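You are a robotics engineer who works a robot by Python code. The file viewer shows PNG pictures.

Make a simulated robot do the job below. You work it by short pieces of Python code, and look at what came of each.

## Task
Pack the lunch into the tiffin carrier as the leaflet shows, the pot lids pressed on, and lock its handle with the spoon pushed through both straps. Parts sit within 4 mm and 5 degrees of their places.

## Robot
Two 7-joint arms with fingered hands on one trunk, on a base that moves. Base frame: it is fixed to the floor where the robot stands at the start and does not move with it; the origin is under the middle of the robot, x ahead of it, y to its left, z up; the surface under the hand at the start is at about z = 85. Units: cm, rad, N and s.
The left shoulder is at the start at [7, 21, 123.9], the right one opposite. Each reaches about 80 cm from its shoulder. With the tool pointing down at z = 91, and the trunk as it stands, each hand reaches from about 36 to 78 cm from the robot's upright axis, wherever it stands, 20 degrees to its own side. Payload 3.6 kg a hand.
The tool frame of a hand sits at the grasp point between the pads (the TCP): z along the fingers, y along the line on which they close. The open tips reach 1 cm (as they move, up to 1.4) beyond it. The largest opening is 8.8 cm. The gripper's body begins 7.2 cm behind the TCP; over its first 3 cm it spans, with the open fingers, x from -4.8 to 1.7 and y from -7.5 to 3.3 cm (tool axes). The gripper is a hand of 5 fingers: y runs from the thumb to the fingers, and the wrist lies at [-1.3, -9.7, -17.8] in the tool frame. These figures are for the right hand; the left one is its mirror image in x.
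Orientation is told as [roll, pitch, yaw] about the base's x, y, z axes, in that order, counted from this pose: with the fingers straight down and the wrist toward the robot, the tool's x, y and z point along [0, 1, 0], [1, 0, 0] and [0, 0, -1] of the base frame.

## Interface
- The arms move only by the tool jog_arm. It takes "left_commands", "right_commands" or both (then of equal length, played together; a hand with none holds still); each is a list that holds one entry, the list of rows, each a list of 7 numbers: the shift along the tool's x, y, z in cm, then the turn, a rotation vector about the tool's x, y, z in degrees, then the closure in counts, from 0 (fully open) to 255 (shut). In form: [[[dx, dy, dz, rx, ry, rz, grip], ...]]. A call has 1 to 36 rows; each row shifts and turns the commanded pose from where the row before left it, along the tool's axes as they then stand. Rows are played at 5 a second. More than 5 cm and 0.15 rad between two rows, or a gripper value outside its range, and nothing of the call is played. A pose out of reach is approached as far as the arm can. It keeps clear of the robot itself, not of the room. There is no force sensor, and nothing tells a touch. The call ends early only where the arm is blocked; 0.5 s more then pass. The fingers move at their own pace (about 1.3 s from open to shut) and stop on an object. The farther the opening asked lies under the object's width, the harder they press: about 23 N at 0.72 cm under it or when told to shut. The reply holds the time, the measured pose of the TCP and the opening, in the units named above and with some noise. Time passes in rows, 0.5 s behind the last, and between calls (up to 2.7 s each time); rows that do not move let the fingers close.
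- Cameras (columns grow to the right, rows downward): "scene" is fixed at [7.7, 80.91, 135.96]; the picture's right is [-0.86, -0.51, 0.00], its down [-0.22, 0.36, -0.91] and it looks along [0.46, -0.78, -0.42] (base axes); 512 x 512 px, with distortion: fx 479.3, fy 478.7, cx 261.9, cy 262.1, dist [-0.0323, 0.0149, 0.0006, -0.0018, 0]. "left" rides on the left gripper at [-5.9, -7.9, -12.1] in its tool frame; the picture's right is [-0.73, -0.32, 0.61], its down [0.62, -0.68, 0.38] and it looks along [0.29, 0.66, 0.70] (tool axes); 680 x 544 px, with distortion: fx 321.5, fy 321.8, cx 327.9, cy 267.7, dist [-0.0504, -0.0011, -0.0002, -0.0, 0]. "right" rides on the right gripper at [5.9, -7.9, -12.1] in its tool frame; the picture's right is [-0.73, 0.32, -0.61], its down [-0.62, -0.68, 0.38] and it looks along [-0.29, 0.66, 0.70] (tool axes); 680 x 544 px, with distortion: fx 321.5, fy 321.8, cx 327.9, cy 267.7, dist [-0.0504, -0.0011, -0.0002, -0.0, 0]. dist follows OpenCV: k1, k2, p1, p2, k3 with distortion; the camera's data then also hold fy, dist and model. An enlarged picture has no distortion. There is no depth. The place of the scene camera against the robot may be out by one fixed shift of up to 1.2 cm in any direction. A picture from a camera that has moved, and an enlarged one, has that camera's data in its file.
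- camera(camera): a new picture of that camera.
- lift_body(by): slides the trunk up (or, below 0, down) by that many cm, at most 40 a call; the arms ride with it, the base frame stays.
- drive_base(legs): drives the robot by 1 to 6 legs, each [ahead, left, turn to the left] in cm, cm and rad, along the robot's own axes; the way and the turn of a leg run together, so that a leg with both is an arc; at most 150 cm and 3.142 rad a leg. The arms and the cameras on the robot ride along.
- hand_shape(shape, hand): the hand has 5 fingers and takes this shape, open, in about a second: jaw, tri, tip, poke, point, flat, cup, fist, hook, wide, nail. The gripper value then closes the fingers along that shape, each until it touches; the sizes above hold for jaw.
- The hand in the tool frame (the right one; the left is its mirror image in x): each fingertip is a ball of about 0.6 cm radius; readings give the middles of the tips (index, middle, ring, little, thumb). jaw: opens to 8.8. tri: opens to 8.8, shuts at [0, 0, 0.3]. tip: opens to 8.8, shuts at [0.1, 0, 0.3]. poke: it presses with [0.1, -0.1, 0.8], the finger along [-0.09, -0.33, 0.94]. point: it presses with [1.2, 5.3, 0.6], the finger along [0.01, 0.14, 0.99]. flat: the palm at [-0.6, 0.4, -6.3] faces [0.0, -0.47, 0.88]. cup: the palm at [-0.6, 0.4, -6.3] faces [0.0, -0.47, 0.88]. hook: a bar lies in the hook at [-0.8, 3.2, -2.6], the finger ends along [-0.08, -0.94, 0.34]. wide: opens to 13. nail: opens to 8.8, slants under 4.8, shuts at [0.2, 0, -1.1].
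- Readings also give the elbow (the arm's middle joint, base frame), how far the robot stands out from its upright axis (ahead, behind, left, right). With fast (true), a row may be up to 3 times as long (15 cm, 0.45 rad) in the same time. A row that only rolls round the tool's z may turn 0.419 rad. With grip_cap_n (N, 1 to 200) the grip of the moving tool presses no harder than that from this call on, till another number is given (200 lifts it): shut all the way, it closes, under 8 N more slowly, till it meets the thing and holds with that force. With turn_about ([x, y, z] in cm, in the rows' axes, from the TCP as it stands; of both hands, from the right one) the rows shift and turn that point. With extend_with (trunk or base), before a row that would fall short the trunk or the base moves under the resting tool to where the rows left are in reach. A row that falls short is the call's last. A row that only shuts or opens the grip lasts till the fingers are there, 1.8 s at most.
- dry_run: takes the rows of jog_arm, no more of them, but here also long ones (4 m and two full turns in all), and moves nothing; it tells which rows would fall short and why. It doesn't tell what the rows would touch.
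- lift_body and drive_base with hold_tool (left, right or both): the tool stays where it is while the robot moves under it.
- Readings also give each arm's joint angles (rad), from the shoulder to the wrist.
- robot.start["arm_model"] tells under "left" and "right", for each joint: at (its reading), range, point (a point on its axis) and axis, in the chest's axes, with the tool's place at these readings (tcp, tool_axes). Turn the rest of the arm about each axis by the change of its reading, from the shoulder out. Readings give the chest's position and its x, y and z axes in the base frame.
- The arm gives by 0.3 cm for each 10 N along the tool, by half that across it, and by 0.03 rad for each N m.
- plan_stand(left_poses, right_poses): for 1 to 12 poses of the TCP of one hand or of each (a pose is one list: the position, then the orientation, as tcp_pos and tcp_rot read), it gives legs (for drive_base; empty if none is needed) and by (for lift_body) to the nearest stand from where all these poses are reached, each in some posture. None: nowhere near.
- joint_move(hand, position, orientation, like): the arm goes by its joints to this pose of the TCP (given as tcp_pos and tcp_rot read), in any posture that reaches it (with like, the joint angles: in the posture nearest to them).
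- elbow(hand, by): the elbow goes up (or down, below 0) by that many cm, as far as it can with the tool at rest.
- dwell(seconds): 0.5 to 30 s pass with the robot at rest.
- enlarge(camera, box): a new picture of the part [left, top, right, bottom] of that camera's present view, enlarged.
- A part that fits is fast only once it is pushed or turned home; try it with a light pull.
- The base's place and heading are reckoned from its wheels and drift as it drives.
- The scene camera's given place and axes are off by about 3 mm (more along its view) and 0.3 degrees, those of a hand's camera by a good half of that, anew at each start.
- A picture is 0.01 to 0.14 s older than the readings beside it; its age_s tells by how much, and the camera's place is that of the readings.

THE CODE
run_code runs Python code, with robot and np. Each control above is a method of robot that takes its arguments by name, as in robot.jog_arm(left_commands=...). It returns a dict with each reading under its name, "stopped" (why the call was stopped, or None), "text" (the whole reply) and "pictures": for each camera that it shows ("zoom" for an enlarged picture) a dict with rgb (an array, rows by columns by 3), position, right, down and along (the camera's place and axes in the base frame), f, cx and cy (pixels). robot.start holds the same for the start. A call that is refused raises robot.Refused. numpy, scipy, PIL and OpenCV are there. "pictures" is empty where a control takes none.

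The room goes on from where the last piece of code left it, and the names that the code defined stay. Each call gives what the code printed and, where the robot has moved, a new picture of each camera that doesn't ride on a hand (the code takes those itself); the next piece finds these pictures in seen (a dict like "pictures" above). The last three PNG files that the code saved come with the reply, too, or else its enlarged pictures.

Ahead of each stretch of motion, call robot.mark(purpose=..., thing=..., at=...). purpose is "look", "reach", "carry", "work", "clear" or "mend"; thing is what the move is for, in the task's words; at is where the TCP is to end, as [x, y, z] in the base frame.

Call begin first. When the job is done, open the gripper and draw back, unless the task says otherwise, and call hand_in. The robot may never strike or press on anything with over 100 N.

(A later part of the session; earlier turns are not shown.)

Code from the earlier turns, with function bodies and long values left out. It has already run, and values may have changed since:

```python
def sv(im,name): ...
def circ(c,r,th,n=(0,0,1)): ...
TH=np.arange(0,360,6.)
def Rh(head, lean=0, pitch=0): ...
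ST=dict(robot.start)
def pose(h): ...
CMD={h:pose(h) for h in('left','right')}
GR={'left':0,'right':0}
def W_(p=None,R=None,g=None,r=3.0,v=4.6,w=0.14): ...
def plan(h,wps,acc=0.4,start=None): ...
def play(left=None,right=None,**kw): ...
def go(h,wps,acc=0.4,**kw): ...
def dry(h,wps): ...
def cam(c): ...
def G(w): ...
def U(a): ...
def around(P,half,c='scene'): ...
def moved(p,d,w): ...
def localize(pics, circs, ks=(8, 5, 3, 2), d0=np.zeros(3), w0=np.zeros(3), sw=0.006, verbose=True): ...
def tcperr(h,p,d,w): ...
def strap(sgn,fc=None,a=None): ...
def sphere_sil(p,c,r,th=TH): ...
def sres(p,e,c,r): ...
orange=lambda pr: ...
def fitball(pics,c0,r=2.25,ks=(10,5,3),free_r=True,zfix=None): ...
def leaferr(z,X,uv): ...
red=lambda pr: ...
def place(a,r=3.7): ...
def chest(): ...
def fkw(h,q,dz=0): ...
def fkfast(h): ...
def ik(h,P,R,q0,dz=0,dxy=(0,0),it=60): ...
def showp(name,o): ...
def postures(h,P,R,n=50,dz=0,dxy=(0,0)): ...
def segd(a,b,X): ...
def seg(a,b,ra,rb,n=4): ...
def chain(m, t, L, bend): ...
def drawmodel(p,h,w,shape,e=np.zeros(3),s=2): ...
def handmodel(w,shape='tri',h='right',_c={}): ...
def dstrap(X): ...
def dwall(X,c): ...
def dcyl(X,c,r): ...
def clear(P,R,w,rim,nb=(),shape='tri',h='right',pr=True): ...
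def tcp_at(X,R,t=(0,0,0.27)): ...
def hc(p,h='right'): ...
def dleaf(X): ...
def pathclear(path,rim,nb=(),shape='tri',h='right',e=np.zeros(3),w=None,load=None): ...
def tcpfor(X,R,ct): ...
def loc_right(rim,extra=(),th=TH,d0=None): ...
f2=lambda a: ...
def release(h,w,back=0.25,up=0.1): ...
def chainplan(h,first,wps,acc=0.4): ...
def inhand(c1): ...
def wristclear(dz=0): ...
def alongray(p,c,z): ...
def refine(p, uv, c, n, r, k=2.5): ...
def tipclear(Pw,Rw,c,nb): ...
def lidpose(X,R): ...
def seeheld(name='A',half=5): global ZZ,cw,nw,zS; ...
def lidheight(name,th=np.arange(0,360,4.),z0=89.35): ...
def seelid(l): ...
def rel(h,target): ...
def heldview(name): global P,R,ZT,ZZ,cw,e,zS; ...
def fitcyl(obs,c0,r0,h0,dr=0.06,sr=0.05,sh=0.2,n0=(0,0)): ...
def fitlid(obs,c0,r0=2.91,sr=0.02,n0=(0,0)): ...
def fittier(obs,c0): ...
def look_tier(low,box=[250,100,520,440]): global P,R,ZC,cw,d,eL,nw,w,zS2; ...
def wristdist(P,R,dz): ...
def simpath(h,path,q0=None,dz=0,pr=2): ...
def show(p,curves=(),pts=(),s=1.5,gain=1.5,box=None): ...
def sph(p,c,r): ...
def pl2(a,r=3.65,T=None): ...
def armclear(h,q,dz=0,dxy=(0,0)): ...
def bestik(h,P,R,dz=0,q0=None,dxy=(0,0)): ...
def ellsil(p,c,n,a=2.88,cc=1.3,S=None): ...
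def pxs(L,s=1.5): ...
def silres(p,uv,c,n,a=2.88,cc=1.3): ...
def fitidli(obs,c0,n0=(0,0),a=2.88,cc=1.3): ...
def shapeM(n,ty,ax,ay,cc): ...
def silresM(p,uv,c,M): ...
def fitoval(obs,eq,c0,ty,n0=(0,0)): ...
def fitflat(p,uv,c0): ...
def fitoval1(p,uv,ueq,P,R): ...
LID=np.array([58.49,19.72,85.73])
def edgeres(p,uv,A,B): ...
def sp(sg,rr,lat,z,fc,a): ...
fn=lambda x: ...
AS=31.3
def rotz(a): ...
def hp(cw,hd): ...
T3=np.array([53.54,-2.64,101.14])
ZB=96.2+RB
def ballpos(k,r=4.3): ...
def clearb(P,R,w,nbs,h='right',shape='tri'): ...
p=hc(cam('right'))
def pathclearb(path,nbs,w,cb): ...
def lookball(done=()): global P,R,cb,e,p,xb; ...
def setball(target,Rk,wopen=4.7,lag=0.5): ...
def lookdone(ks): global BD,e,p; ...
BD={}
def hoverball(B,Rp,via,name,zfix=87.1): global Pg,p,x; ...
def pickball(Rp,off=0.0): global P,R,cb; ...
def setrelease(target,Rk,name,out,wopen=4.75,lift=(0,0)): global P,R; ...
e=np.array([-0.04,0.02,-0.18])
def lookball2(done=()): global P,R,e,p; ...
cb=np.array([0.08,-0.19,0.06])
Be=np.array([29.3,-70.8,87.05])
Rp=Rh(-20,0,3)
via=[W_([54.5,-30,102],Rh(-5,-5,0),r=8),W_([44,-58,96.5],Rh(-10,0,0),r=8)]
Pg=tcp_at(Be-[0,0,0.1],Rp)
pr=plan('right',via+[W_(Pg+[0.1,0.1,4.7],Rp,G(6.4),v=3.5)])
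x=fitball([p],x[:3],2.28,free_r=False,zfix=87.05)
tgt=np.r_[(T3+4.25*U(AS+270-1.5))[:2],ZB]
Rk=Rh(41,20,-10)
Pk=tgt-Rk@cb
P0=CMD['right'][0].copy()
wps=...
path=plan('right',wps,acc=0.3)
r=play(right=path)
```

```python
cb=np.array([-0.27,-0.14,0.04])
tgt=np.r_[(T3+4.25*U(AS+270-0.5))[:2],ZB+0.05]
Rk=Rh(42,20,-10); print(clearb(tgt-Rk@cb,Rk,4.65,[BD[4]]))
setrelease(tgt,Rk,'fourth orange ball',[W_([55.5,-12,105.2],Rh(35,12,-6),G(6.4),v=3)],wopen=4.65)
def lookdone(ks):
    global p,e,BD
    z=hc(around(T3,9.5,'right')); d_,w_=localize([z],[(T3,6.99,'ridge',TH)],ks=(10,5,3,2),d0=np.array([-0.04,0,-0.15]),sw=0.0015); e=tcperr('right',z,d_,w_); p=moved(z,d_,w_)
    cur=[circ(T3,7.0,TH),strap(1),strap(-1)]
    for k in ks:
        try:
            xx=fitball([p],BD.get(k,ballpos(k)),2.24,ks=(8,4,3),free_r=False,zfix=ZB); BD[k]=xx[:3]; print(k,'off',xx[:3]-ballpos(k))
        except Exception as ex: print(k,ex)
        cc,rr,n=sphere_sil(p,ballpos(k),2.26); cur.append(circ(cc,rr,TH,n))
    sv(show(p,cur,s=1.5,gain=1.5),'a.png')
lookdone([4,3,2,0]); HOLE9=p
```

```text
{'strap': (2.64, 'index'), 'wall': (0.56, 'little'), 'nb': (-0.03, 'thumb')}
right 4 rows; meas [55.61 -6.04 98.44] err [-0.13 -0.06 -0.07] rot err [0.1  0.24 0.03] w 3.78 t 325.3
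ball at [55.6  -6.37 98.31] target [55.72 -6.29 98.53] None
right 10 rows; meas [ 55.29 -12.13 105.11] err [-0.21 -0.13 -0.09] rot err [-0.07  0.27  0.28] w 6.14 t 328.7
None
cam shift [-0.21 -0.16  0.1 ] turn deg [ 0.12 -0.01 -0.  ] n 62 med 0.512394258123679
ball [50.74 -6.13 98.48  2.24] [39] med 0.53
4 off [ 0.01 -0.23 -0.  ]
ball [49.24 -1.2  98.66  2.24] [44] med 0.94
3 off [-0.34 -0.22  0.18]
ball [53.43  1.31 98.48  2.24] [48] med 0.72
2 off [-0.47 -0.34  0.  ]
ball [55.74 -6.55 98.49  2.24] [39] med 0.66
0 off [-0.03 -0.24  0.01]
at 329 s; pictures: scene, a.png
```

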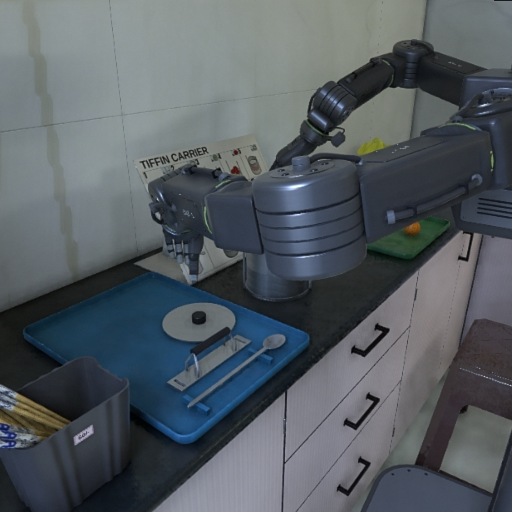

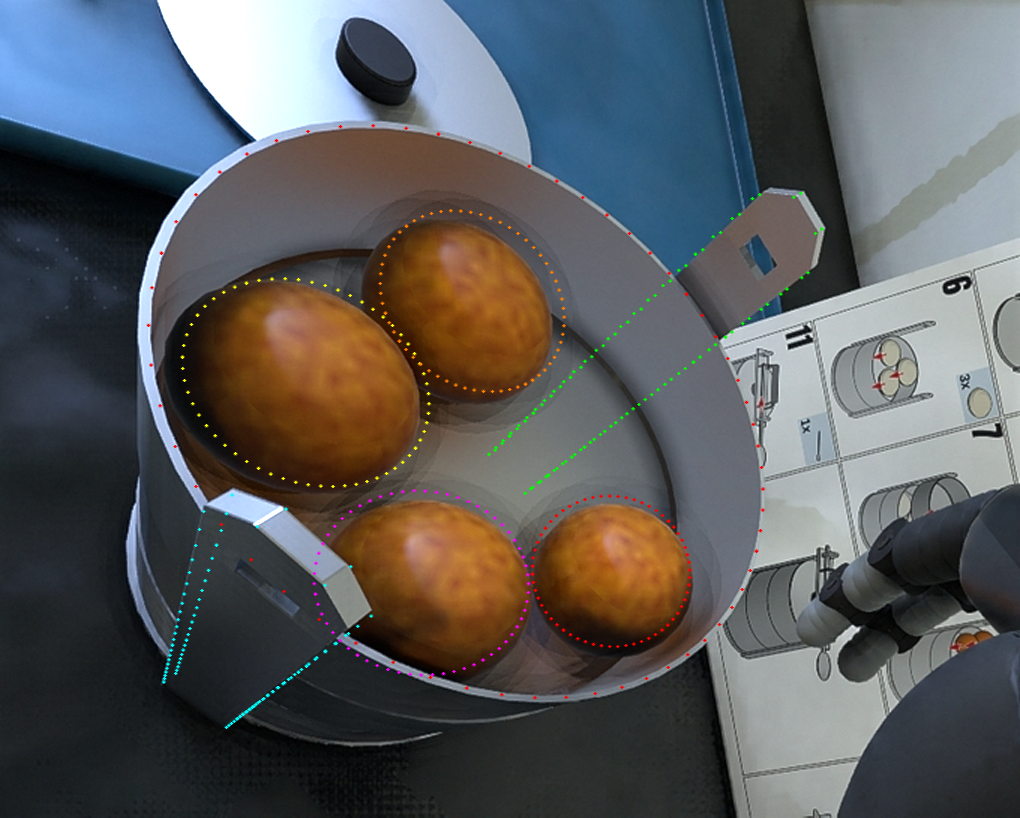

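```python
Bc=np.array([35.9,-49.0,87.3]); Rp=Rh(40,0,3)
via=[W_([51,-28,102],Rh(38,5,0),r=6)]
Pg=tcp_at(Bc-[0,0,0.1],Rp); pr=plan('right',via+[W_(Pg+[0.1,0.1,4.7],Rp,G(6.4),v=3.5)]); simpath('right',pr,pr=3); pathclear(pr,T3)
hoverball(Bc,Rp,via,'fifth orange ball',zfix=87.3)
fitball([p],x[:3],2.28,free_r=False)
```

```text
[ 55.21 -13.04 104.99] err 0.00 q [ 1.86  0.64 -1.91  2.08  1.12 -1.09  0.92] elbow [ 39.12 -42.78 130.5 ]
[ 52.09 -23.96 102.78] err 0.00 q [ 1.85  1.12 -2.01  2.26  1.08 -0.88  0.65] elbow [ 29.15 -53.08 127.23]
[ 47.3  -33.16  99.58] err 0.00 q [ 1.85  1.55 -2.11  2.31  1.23 -0.73  0.17] elbow [ 17.23 -57.22 123.5 ]
[ 41.76 -40.87  95.95] err 0.00 q [ 1.79  1.88 -2.13  2.24  1.52 -0.68 -0.41] elbow [  7.37 -56.63 121.06]
[ 36.56 -48.11  92.55] err 0.00 q [ 1.79  2.07 -2.18  2.05  1.86 -0.75 -0.97] elbow [  1.68 -54.65 119.64]
[ 35.99 -48.91  92.17] err 0.00 q [ 1.8   2.09 -2.19  2.03  1.89 -0.77 -1.02] elbow [  1.26 -54.42 119.41]
15 x 1 every row is in reach
right fingertips at the last pose, as now bent (base frame): [[38.0, -46.1, 87.4], [39.2, -47.3, 87.4], [36.4, -51.3, 92.1], [36.9, -52.1, 92.6], [32.8, -51.6, 87.1]]
right 14 rows; meas [ 35.87 -49.14  92.24] err [-0.12 -0.23  0.07] rot err [ 0.12  0.13 -0.06] w 6.14 t 332.7
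right pos [ 35.87 -49.14  92.24] rpy [ 0.17 -2.98 39.94] w 6.14 q [ 1.82  2.11 -2.19  2.03  1.88 -0.8  -1.01] elb [  0.64 -54.53 118.54] t 332.7
ball [ 35.72 -48.74  87.3    2.28] [60] med 0.10
ball [ 35.75 -48.73  87.26   2.28] [60] med 0.03
at 333 s; pictures: scene, a.png
```

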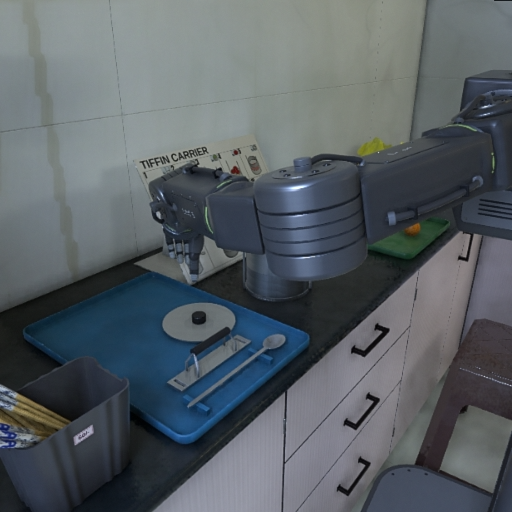

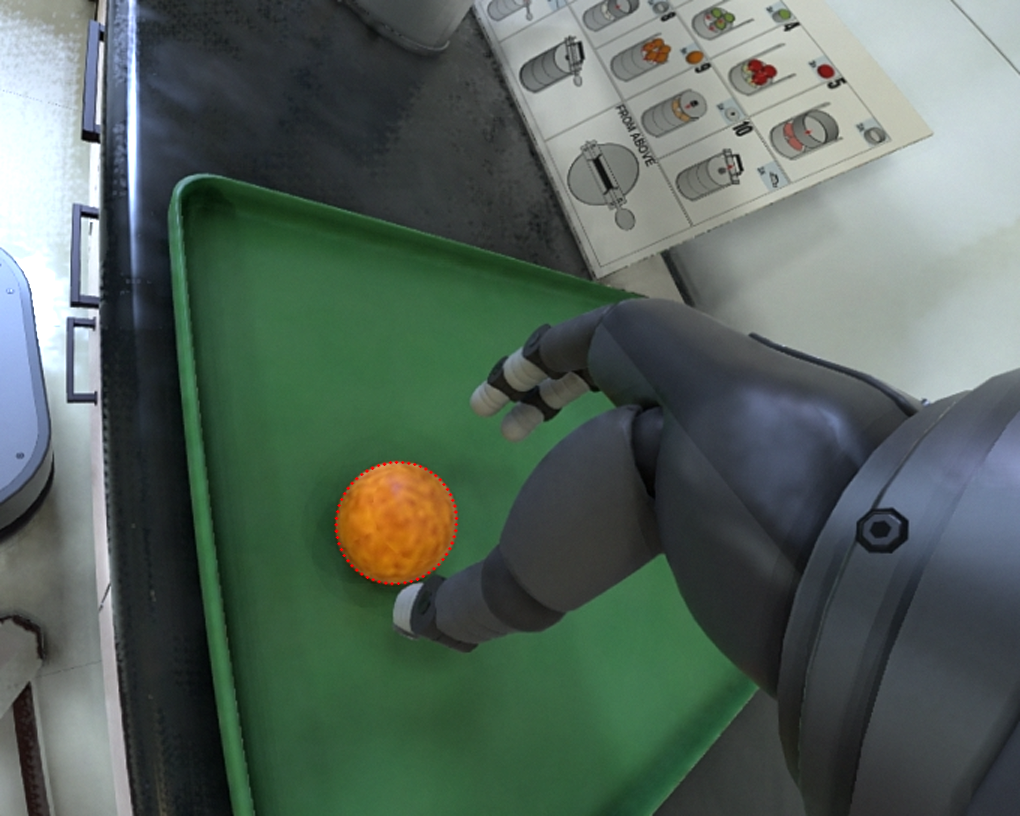

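```python
pickball(Rp,0.0)
cbp=cb+[-0.2,0,-0.08]
nbs=[np.array([55.8,-6.42,98.3]),np.array([53.6,1.42,98.3])]
tgt=np.r_[ballpos(1,4.25)[:2],98.35]
best=[]
for hd in range(88,122,4):
  for ln in (0,5,10,15,20,25,30):
    for pt in (-10,-5,0,5,10,15):
        Rr=Rh(hd,ln,pt); o=clearb(tgt-Rr@cbp,Rr,4.55,nbs)
        best.append((round(min(o['strap'][0]-0.3,o['wall'][0]-0.1,o['nb'][0]+0.1),2),hd,ln,pt,o))
best.sort(key=lambda t:-t[0])
for b in best[:6]: print(b)
```

```text
right 4 rows; meas [ 35.54 -48.75  87.5 ] err [-0.26 -0.17  0.03] rot err [0.16 0.16 0.12] w 6.14 t 333.9
None
right 1 rows; meas [ 35.54 -48.76  87.5 ] err [-0.26 -0.18  0.03] rot err [ 0.03  0.05 -0.  ] w 3.58 t 335.3
[[0.82, 2.1, 0.51], [-0.87, 2.45, 0.31], [-2.13, -0.58, -4.94], [-3.07, -0.75, -5.51], [0.05, -2.65, 0.27]]
ball [ 35.75 -48.85  87.46   2.28] [30] med 0.40
in hand [-0.2   0.1   0.05]
(-0.38, 104, 0, 15, {'strap': (0.13, 'little'), 'wall': (-0.28, 'thumb'), 'nb': (-0.47, 'thumb')})
(-0.4, 104, 5, 15, {'strap': (0.14, 'little'), 'wall': (-0.29, 'little'), 'nb': (-0.5, 'thumb')})
(-0.44, 104, 5, 10, {'strap': (-0.13, 'little'), 'wall': (-0.2, 'little'), 'nb': (-0.54, 'index')})
(-0.44, 104, 10, 15, {'strap': (0.26, 'little'), 'wall': (-0.07, 'little'), 'nb': (-0.54, 'index')})
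(-0.45, 104, 0, 10, {'strap': (-0.15, 'little'), 'wall': (-0.28, 'little'), 'nb': (-0.46, 'index')})
(-0.48, 108, 5, 15, {'strap': (-0.04, 'little'), 'wall': (-0.38, 'thumb'), 'nb': (-0.56, 'index')})
at 335 s; pictures: scene, a.png
```

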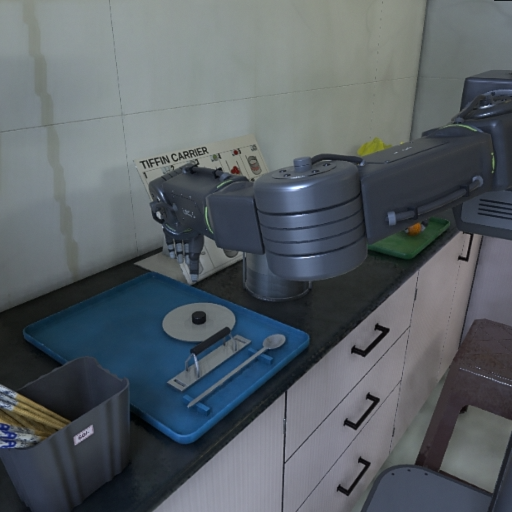

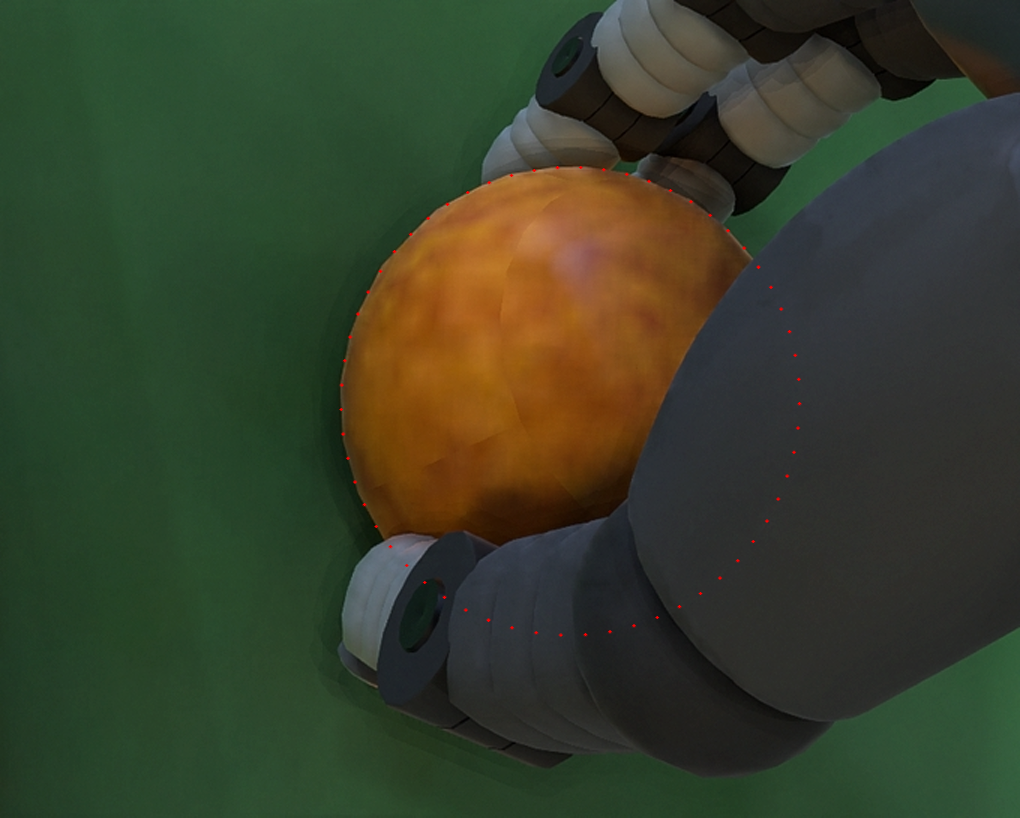

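```python
cbp=np.array([-0.33,-0.05,0.0])
for up in (0.5,0.9,1.3):
  best=[]
  for rr_ in (4.3,4.45):
   for da in (-2,0):
    tg_=np.r_[(T3+rr_*U(AS+342+da))[:2],98.35+up]
    for hd in range(92,116,4):
      for ln in (-5,0,5,10,15):
        for pt in (0,5,10,15):
          Rr=Rh(hd,ln,pt); o=clearb(tg_-Rr@cbp,Rr,4.45,nbs)
          best.append((round(min(o['strap'][0]-0.3,o['wall'][0]-0.1,o['nb'][0]+0.1),2),rr_,da,hd,ln,pt,o))
  best.sort(key=lambda t:-t[0]); print(up)
  for b in best[:3]: print(b)
```

```text
0.5
(-0.09, 4.45, -2, 104, 15, 15, {'strap': (0.33, 'little'), 'wall': (0.12, 'thumb'), 'nb': (-0.19, 'thumb')})
(-0.12, 4.45, -2, 104, 10, 15, {'strap': (0.18, 'little'), 'wall': (0.04, 'thumb'), 'nb': (-0.16, 'thumb')})
(-0.13, 4.45, -2, 100, 0, 10, {'strap': (0.17, 'little'), 'wall': (0.22, 'middle'), 'nb': (-0.22, 'thumb')})
0.9
(0.03, 4.45, -2, 104, 15, 15, {'strap': (0.33, 'little'), 'wall': (0.16, 'thumb'), 'nb': (-0.05, 'thumb')})
(-0.04, 4.45, 0, 100, 0, 15, {'strap': (0.27, 'ring'), 'wall': (0.2, 'thumb'), 'nb': (-0.14, 'thumb')})
(-0.07, 4.3, -2, 104, 10, 15, {'strap': (0.23, 'little'), 'wall': (0.16, 'thumb'), 'nb': (-0.14, 'thumb')})
1.3
(0.11, 4.3, -2, 104, 15, 15, {'strap': (0.42, 'little'), 'wall': (0.35, 'thumb'), 'nb': (0.01, 'thumb')})
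(0.05, 4.45, -2, 100, 10, 15, {'strap': (0.35, 'little'), 'wall': (0.42, 'thumb'), 'nb': (-0.04, 'thumb')})
(0.04, 4.3, -2, 108, 15, 15, {'strap': (0.34, 'little'), 'wall': (0.14, 'thumb'), 'nb': (-0.05, 'index')})
at 335 s; pictures: none, as the robot has not moved
```

```python
tgt=np.r_[(T3+4.4*U(AS+342-2))[:2],99.05]
for hd,ln,pt in [(103,15,15),(102,20,15),(102,20,18),(100,18,15),(103,24,18)]:
    Rr=Rh(hd,ln,pt); print(hd,ln,pt,clearb(tgt-Rr@cbp,Rr,4.45,nbs))
Rk=Rh(102,19,16); Pk=tgt-Rk@cbp; cb=cbp.copy()
P0=CMD['right'][0].copy()
wps=[W_(P0+[0.5,0.5,5],v=2),W_([49,-29,101],Rh(68,10,8),r=8),W_([55.5,-11,105.5],Rh(98,18,15),r=4),W_(Pk+[-1.2,-1.0,6.0],Rk,r=1.5,v=3),W_(Pk+[-0.6,-0.3,2.3],Rk,v=2)]
path=plan('right',wps,acc=0.3); print(len(path)); simpath('right',path,pr=3); pathclearb(path,nbs+[BD[4],BD[3]],3.9,cb); dr=dry('right',wps+[W_(Pk,Rk)])
```

```text
103 15 15 {'strap': (0.38, 'little'), 'wall': (0.24, 'thumb'), 'nb': (-0.24, 'thumb')}
102 20 15 {'strap': (0.64, 'little'), 'wall': (0.4, 'thumb'), 'nb': (-0.34, 'thumb')}
102 20 18 {'strap': (0.77, 'little'), 'wall': (0.14, 'thumb'), 'nb': (-0.34, 'thumb')}
100 18 15 {'strap': (0.58, 'little'), 'wall': (0.49, 'thumb'), 'nb': (-0.44, 'thumb')}
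103 24 18 {'strap': (0.97, 'little'), 'wall': (0.12, 'thumb'), 'nb': (-0.34, 'thumb')}
19
[ 35.89 -48.5   88.35] err 0.00 q [ 1.85  2.05 -2.35  1.97  1.89 -0.67 -1.08] elbow [  2.31 -54.87 118.44]
[ 37.66 -46.04  93.38] err 0.00 q [ 1.81  2.04 -2.18  2.1   1.84 -0.75 -0.93] elbow [  2.57 -55.15 119.49]
[ 44.26 -36.13  97.81] err 0.00 q [ 1.87  1.73 -2.18  2.21  1.77 -0.66 -0.77] elbow [ 11.69 -57.35 121.54]
[ 50.34 -25.   101.93] err 0.01 q [ 1.89  1.29 -2.14  2.14  1.93 -0.52 -0.85] elbow [ 24.24 -55.5  125.69]
[ 54.73 -12.98 104.94] err 0.00 q [ 1.72  0.9  -1.9   1.9   2.27 -0.57 -1.24] elbow [ 34.61 -49.02 126.05]
[ 56.19  -4.19 105.04] err 0.00 q [ 1.65  0.64 -1.82  1.74  2.32 -0.56 -1.3 ] elbow [ 39.81 -42.67 125.24]
[ 56.94  -2.1  101.26] err 0.00 q [ 1.56  0.56 -1.82  1.65  2.31 -0.53 -1.37] elbow [ 41.05 -40.47 122.76]
[ 55.48  -9.91 105.27] {'strap': (5.32, 'index'), 'wall': (3.75, 'thumb'), 'nb': (4.5, 'index')} ball strap 6.1 wall 2.0
[ 56.51  -2.62 103.87] {'strap': (2.71, 'little'), 'wall': (2.51, 'thumb'), 'nb': (2.25, 'thumb')} ball strap 2.2 wall 2.3
[ 56.8   -2.25 102.07] {'strap': (1.47, 'little'), 'wall': (1.49, 'thumb'), 'nb': (0.98, 'thumb')} ball strap 1.7 wall 1.2
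[ 56.94  -2.1  101.26] {'strap': (1.23, 'little'), 'wall': (1.15, 'thumb'), 'nb': (0.55, 'thumb')} ball strap 1.5 wall 0.9
20 x 1 every row is in reach
right fingertips at the last pose, as now bent (base frame): [[56.0, 0.1, 98.9], [57.4, 0.7, 99.6], [58.2, -3.7, 104.0], [58.9, -3.8, 104.7], [58.1, -4.2, 98.0]]
at 335 s; pictures: scene
```

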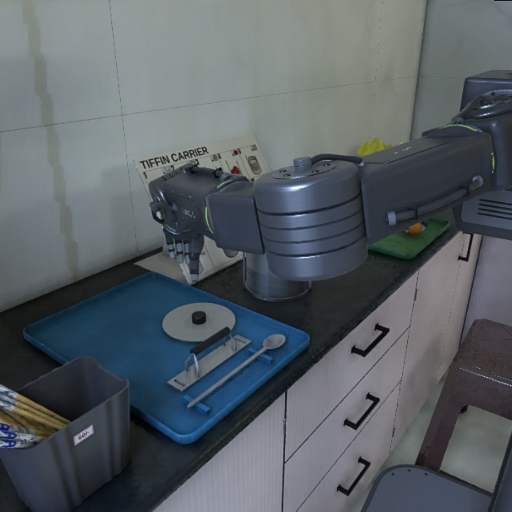

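```python
robot.mark(purpose='carry',thing='fifth orange ball',at=list(np.round(Pk,1)))
r=play(right=path); print(r.get('stopped')); print(ST['right_fingertips'])
lookball2(nbs+[BD[4],BD[3]])
pl_=cam('left'); sv(show(pl_,[circ(LID,7.06,TH)],s=1.5,gain=1.3),'b.png')
```

```text
right 19 rows; meas [ 56.69  -2.22 101.29] err [-0.25 -0.12  0.03] rot err [-0.1   0.37 -0.2 ] w 3.53 t 340.1
None
[[0.79, 2.23, 0.31], [-0.87, 2.45, 0.31], [-2.07, -0.37, -5.48], [-3.04, -0.51, -5.79], [0.05, -2.65, 0.27]]
cam shift [ 0.14 -0.17 -0.12] turn deg [-0.04  0.23 -0.  ] n 49 med 0.34196114750093376
e [ 0.11 -0.17 -0.16]
at 340 s; pictures: scene, a.png, b.png
```

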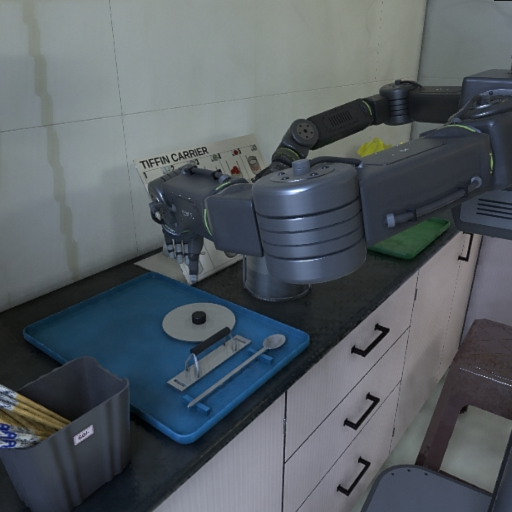

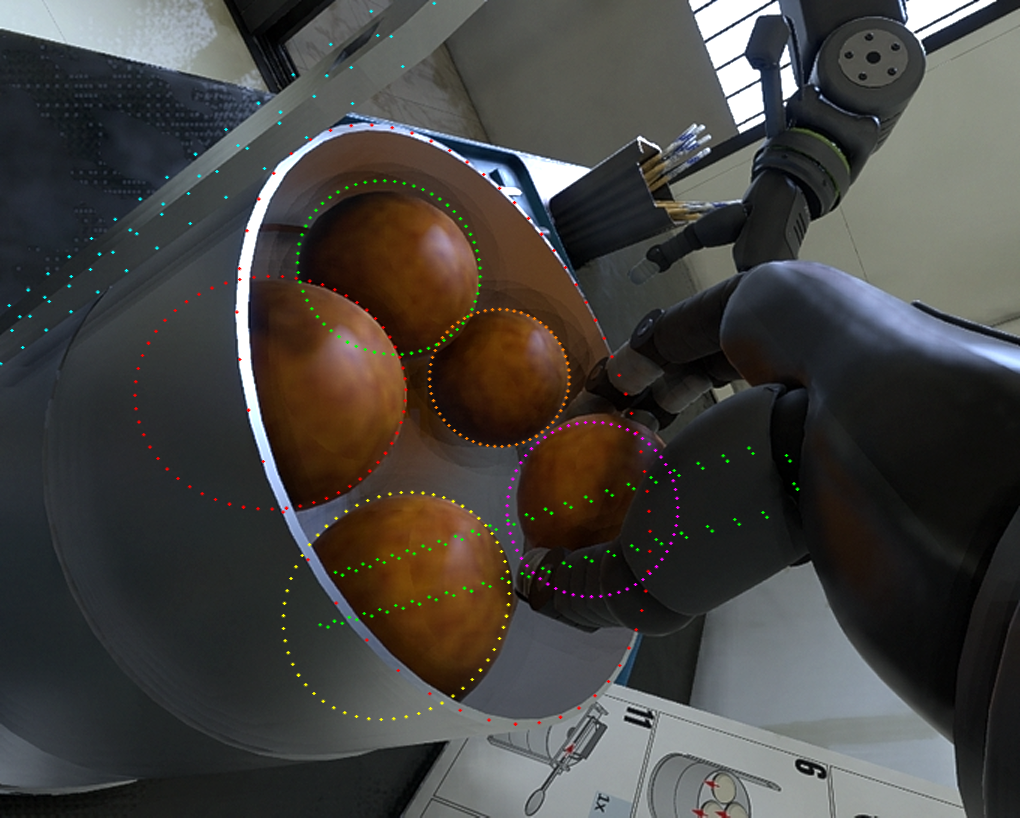

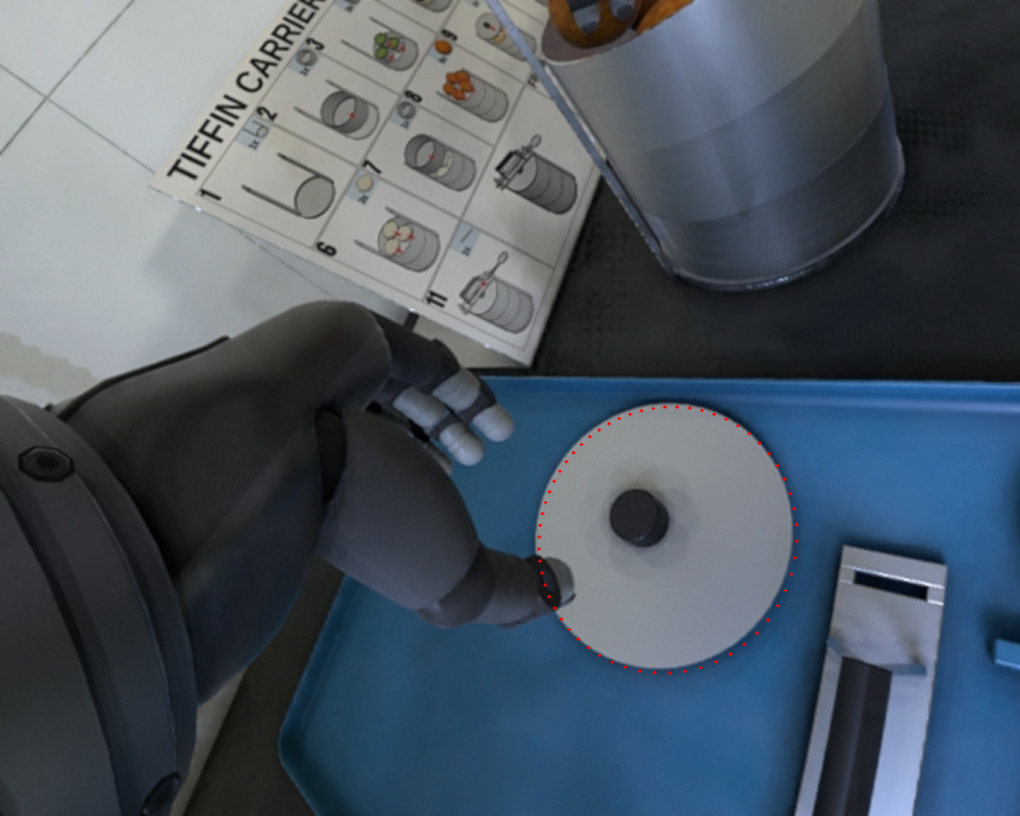

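```python
cb=np.array([-0.45,0.1,-0.08]); best=[]
for da in (-1,0,1):
  for hd in (102,105,108):
    for ln in (12,16,20):
      for pt in (10,13,16):
        tg_=np.r_[(T3+4.45*U(AS+342+da))[:2],99.15]; Rr=Rh(hd,ln,pt); o=clearb(tg_-Rr@cb,Rr,4.45,nbs)
        best.append((round(min(o['strap'][0]-0.4,o['wall'][0]-0.1,o['nb'][0]+0.1),2),da,hd,ln,pt,o))
best.sort(key=lambda t:-t[0]); print(*best[:4],sep='\n')
b=best[0]; Rk=Rh(*b[2:5]); tgt=np.r_[(T3+4.45*U(AS+342+b[1]))[:2],99.15]
P,R=pose('right'); err=P-CMD['right'][0]; e=np.array([0.06,-0.12,-0.16])
tg=tgt-Rk@cb-e-0.7*err*[1,1,0]
r=go('right',[W_(tg+[-0.1,0,0.8],Rk,v=1.2,r=0.3),W_(tg,Rk,v=0.5)]); P,R=pose('right'); print('ball at',P+e+R@cb,'target',tgt,r.get('stopped'))
lookball2(nbs+[BD[4],BD[3]])
```

```text
(-0.08, -1, 105, 16, 16, {'strap': (0.48, 'little'), 'wall': (0.07, 'thumb'), 'nb': (-0.18, 'index')})
(-0.1, -1, 105, 12, 16, {'strap': (0.33, 'little'), 'wall': (0.0, 'thumb'), 'nb': (-0.15, 'thumb')})
(-0.12, 0, 105, 16, 16, {'strap': (0.42, 'little'), 'wall': (0.12, 'thumb'), 'nb': (-0.22, 'index')})
(-0.14, -1, 105, 16, 13, {'strap': (0.36, 'little'), 'wall': (0.2, 'thumb'), 'nb': (-0.24, 'index')})
right 4 rows; meas [57.3  -1.82 99.08] err [-0.33 -0.16 -0.01] rot err [ 0.13  0.45 -0.04] w 3.53 t 341.3
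ball at [57.73 -1.76 99.14] target [57.89 -1.69 99.15] None
cam shift [ 0.09 -0.26 -0.08] turn deg [ 0.01  0.22 -0.  ] n 52 med 0.25226013420684673
e [ 0.06 -0.26 -0.09]
at 341 s; pictures: scene, a.png
```

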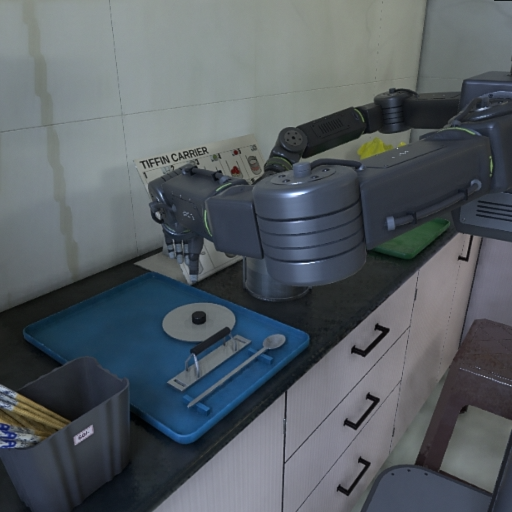

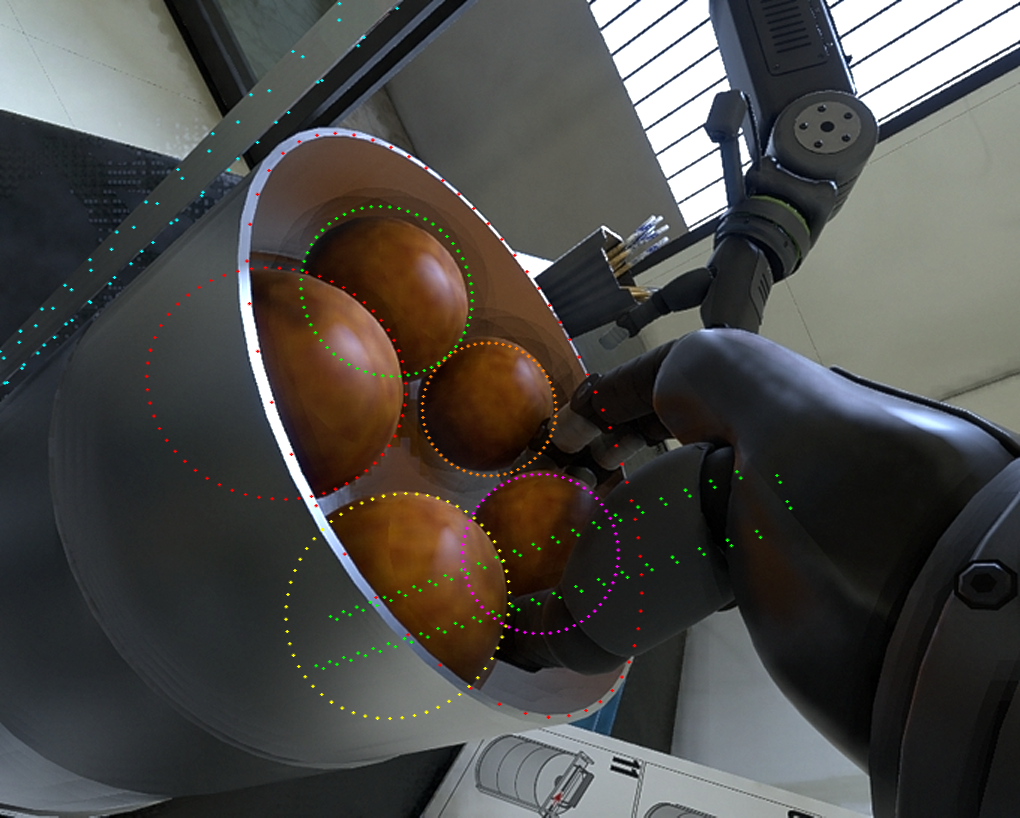

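```python
Pc,Rc_=CMD['right']; P1=Pc+[0.05,0.1,-0.35]
r=play(right=[(P1,Rc_,GR['right']),(P1,Rc_,G(4.6)),(P1,Rc_,G(4.6))]); print(ST['right_fingertips'])
lookball2(nbs+[BD[4],BD[3]])
```

```text
right 3 rows; meas [57.42 -1.65 98.73] err [-0.26 -0.09 -0.01] rot err [0.06 0.31 0.11] w 4.66 t 342.7
[[0.81, 2.72, 0.29], [-0.79, 2.93, 0.37], [-2.07, -0.37, -5.48], [-3.04, -0.51, -5.79], [-0.03, -3.1, 0.29]]
cam shift [ 0.11 -0.05 -0.27] turn deg [ 0.21  0.07 -0.  ] n 50 med 0.4161983552079605
e [ 0.1  -0.02 -0.23]
at 343 s; pictures: scene, a.png
```

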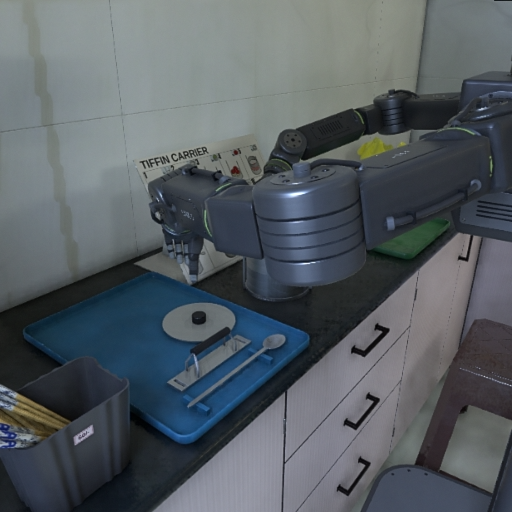

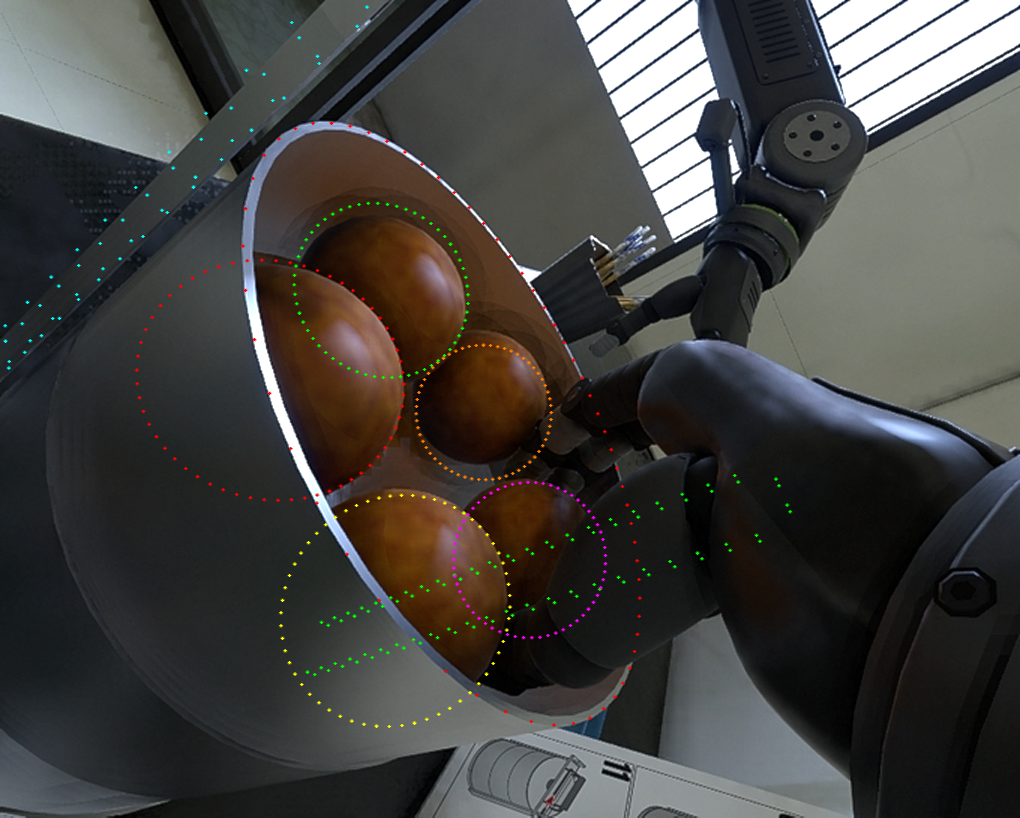

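```python
robot.mark(purpose='clear',thing='fifth orange ball',at=[56,-13,106])
Pc,Rc_=CMD['right']
wps=[W_(Pc+[-0.15,0,2.8],v=1.3,r=1),W_(Pc+[-1,-0.5,5.6],v=2.5,r=1),W_([56,-13,106],Rh(55,3,-5),v=3)]
path=plan('right',wps); pathclearb(path,[],None,None)
r=play(right=path); ZB=98.3
BD[1]=ballpos(1); lookdone([0,1,2,3,4]); HOLE10=p
```

```text
[57.63 -1.56 99.66] {'strap': (0.16, 'little'), 'wall': (0.27, 'thumb'), 'nb': (9, '')} 
[ 57.56  -1.57 100.89] {'strap': (0.2, 'little'), 'wall': (0.51, 'thumb'), 'nb': (9, '')} 
[ 57.3   -1.7  102.27] {'strap': (0.55, 'little'), 'wall': (1.18, 'thumb'), 'nb': (9, '')} 
[ 56.68  -2.26 104.32] {'strap': (2.41, 'middle'), 'wall': (2.56, 'thumb'), 'nb': (9, '')} 
[ 56.6   -3.38 104.54] {'strap': (2.8, 'middle'), 'wall': (2.49, 'thumb'), 'nb': (9, '')} 
[ 56.51  -4.8  104.75] {'strap': (3.19, 'middle'), 'wall': (2.36, 'thumb'), 'nb': (9, '')} 
right 13 rows; meas [ 55.9  -13.23 105.93] err [-0.1  -0.23 -0.07] rot err [ 0.04  0.15 -0.15] w 4.65 t 345.9
cam shift [ 0.02 -0.26  0.17] turn deg [ 0.05  0.02 -0.  ] n 61 med 0.19215241252390136
ball [55.65 -6.6  98.3   2.24] [51] med 0.93
0 off [-0.12 -0.28  0.  ]
ball [57.75 -1.14 98.3   2.24] [40] med 1.30
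1 off [ 0.02  0.51 -0.  ]
ball [53.12  1.59 98.3   2.24] [40] med 1.06
2 off [-0.77 -0.06  0.  ]
ball [49.37 -0.94 98.3   2.24] [34] med 0.47
3 off [-0.2   0.04 -0.  ]
ball [50.83 -6.06 98.3   2.24] [34] med 0.79
4 off [ 0.09 -0.16  0.  ]
at 346 s; pictures: scene, a.png
```

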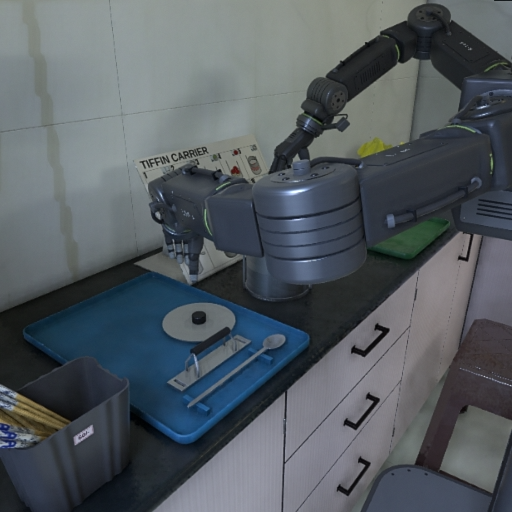

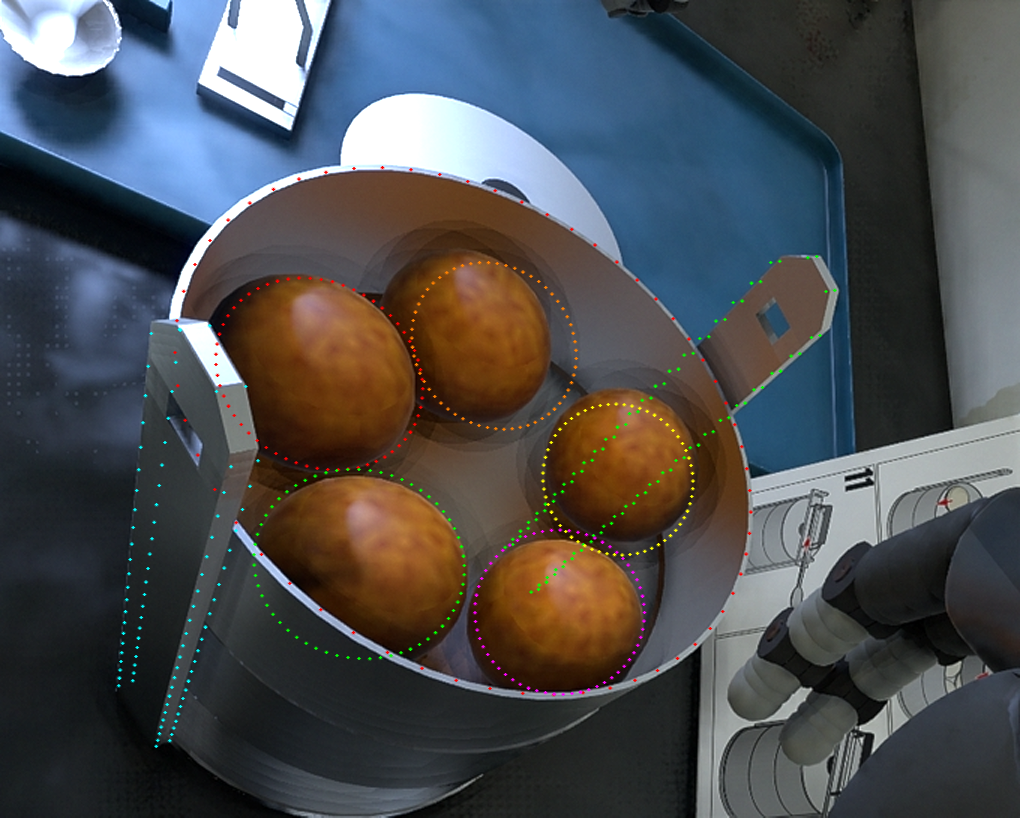

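```python
tipI=np.array([0.75,2.9,0.28]); print(ST['right_fingertips'])
eN=np.array([0.0,-0.1,-0.15]); ZT=101.0
def tcpI(X,Rr): return np.array(X)-Rr@tipI
allb=[np.r_[BD[k][:2],98.35] for k in range(5)]
for hd,ln,pt in [(55,20,-18),(65,18,-15),(75,18,-15),(55,15,-12)]:
    Rr=Rh(hd,ln,pt)
    for k in (2,1):
        Pp=tcpI(np.r_[BD[k][:2],ZT],Rr); b=bestik('right',Pp,Rr,0)
        print(hd,ln,pt,k,clearb(Pp,Rr,4.65,[allb[j] for j in range(5) if j!=k]),'middle gap %.2f'%(np.linalg.norm(Pp+Rr@[-0.7,2.9,0.3]-allb[k])-2.88),None if b is None else round(float(b[1]),2))
```

```text
[[0.84, 2.87, 0.39], [-0.79, 2.93, 0.37], [-2.15, -0.55, -4.71], [-3.1, -0.71, -5.22], [0.03, -3.04, 0.25]]
55 20 -18 2 {'strap': (2.95, 'thumb'), 'wall': (1.14, 'index'), 'nb': (2.19, 'middle')} middle gap 0.53 0.25
55 20 -18 1 {'strap': (0.08, 'middle'), 'wall': (0.66, 'middle'), 'nb': (1.94, 'thumb')} middle gap 0.53 0.21
65 18 -15 2 {'strap': (3.06, 'thumb'), 'wall': (1.14, 'index'), 'nb': (2.1, 'thumb')} middle gap 0.50 0.25
65 18 -15 1 {'strap': (0.28, 'middle'), 'wall': (0.68, 'middle'), 'nb': (1.47, 'thumb')} middle gap 0.50 0.21
75 18 -15 2 {'strap': (3.21, 'little'), 'wall': (1.11, 'index'), 'nb': (2.08, 'thumb')} middle gap 0.50 0.24
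75 18 -15 1 {'strap': (0.44, 'middle'), 'wall': (0.64, 'middle'), 'nb': (1.55, 'thumb')} middle gap 0.50 0.26
55 15 -12 2 {'strap': (2.7, 'thumb'), 'wall': (1.27, 'index'), 'nb': (1.87, 'thumb')} middle gap 0.44 0.23
55 15 -12 1 {'strap': (0.27, 'middle'), 'wall': (0.69, 'middle'), 'nb': (1.29, 'thumb')} middle gap 0.44 0.2
at 346 s; pictures: none, as the robot has not moved
```

```python
Rr=Rh(82,20,-8)
d2=(ballpos(2)-BD[2])*[1,1,0]; d1=(ballpos(1)-BD[1])*[1,1,0]; print(d2,d1)
lagc=np.array([0.15,0.08,0])
def W2(k,dd,f,z,**kw): return W_(tcpI(np.r_[(BD[k]+dd*f)[:2],z],Rr)-eN+lagc,Rr,**kw)
wps=[W_([55,-5,105.2],Rh(75,15,-7),v=3.5,r=2),W2(2,d2,-0.5,102.6,v=2.5,r=0.5),W2(2,d2,-0.5,ZT,v=0.7,r=0),W2(2,d2,1.5,ZT,v=0.45,r=0),W2(2,d2,1.5,102.3,v=0.8,r=0.4),
     W2(1,d1,-0.5,102.3,v=2,r=0.4),W2(1,d1,-0.5,ZT,v=0.7,r=0),W2(1,d1,1.5,ZT,v=0.45,r=0),W2(1,d1,1.5,102.5,v=0.8,r=0.6),W_([56,-13,106],Rh(58,3,-5),v=3)]
path=plan('right',wps); print(len(path))
for P_,R_,g in path: 
    o=clearb(P_+eN-lagc,R_,4.65,[]); 
    if min(o['strap'][0],o['wall'][0])<1.2: print(P_+eN-lagc+R_@tipI,o['strap'],o['wall'])
dr=dry('right',wps)
```

```text
[ 0.77  0.06 -0.  ] [-0.02 -0.51  0.  ]
28
[ 54.2    1.67 101.  ] (2.32, 'little') (1.16, 'index')
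[ 57.41  -0.63 102.3 ] (0.79, 'middle') (1.53, 'middle')
[ 57.76  -0.89 101.78] (0.62, 'middle') (0.97, 'middle')
[ 57.76  -0.89 101.11] (0.62, 'middle') (0.6, 'middle')
[ 57.74  -1.24 101.  ] (0.82, 'middle') (0.66, 'middle')
[ 57.72  -1.69 101.  ] (1.07, 'middle') (0.59, 'thumb')
[ 57.71  -1.9  101.34] (1.21, 'middle') (0.79, 'thumb')
28 x 1 every row is in reach
right fingertips at the last pose, as now bent (base frame): [[56.7, -10.3, 105.4], [58.0, -11.1, 105.4], [57.4, -14.2, 110.8], [58.1, -14.8, 111.4], [54.2, -15.7, 105.9]]
at 346 s; pictures: scene
```

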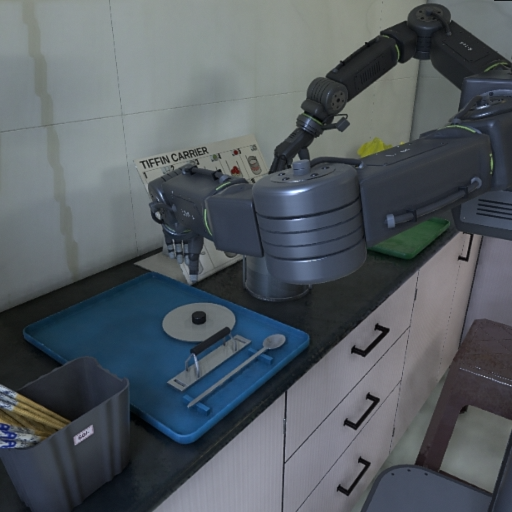

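```python
robot.mark(purpose='mend',thing='orange balls',at=list(np.round(wps[3]['p'],1)))
r=go('right',wps[:3]); P,R=pose('right'); print('tip',P+R@np.array(ST['right_fingertips'][0]))
z=hc(around(T3,9.5,'right')); d_,w_=localize([z],[(T3,6.99,'ridge',TH)],ks=(10,5,3,2),d0=np.array([-0.04,0,-0.15]),sw=0.0015); e=tcperr('right',z,d_,w_); print(e)
z=moved(hc(around(np.r_[BD[2][:2],99.5],4,'right')),d_,w_)
cc,rr,n=sphere_sil(z,np.r_[BD[2][:2],98.35],2.26); sv(show(z,[circ(cc,rr,TH,n),sph(z,P+e+R@np.array(ST['right_fingertips'][0]),0.6)],s=1.5,gain=1.6),'a.png')
```

```text
right 9 rows; meas [ 52.78  -1.21 102.3 ] err [-0.18 -0.08  0.25] rot err [0.07 0.   0.22] w 4.64 t 348.0
tip [ 52.7    1.52 101.44]
cam shift [-0.02  0.08 -0.11] turn deg [-0.45 -0.    0.  ] n 45 med 0.42299254371559225
[-0.02  0.   -0.15]
at 348 s; pictures: scene, a.png
```

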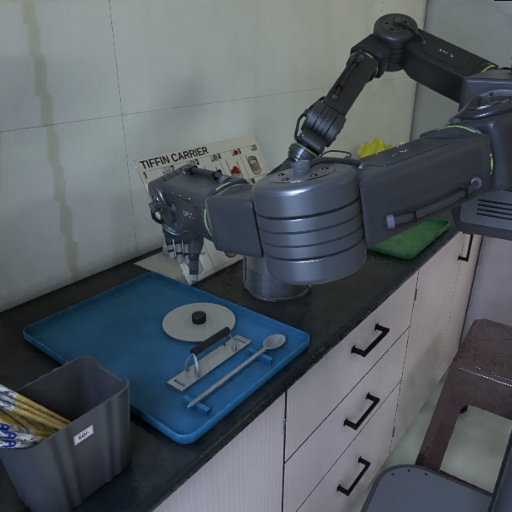

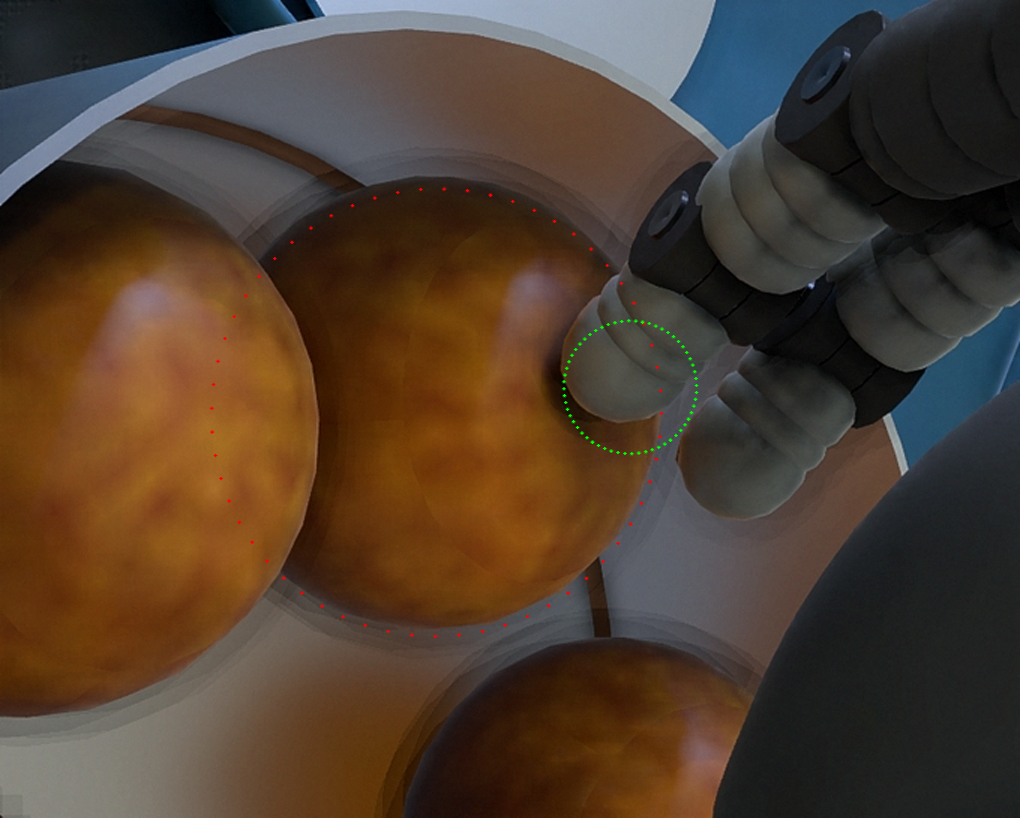

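```python
r=go('right',wps[3:]); print(r.get('stopped'))
BD[2]=ballpos(2); BD[1]=ballpos(1); lookdone([0,1,2,3,4]); HOLE11=p
```

```text
right 20 rows; meas [ 55.93 -13.22 106.  ] err [-0.07 -0.22  0.  ] rot err [-0.05  0.34  0.22] w 4.69 t 352.4
None
cam shift [ 0.04 -0.29  0.12] turn deg [ 0.01 -0.04 -0.  ] n 59 med 0.26387600871322536
ball [55.62 -6.62 98.31  2.24] [45] med 1.07
0 off [-0.15 -0.31  0.01]
ball [57.61 -1.5  98.3   2.24] [18] med 1.63
1 off [-0.11  0.15  0.  ]
ball [53.6   1.51 98.3   2.24] [19] med 1.70
2 off [-0.3  -0.13 -0.  ]
ball [49.36 -1.02 98.3   2.24] [30] med 0.38
3 off [-0.22 -0.04  0.  ]
ball [50.81 -6.04 98.3   2.24] [32] med 0.69
4 off [ 0.07 -0.14  0.  ]
at 352 s; pictures: scene, a.png
```

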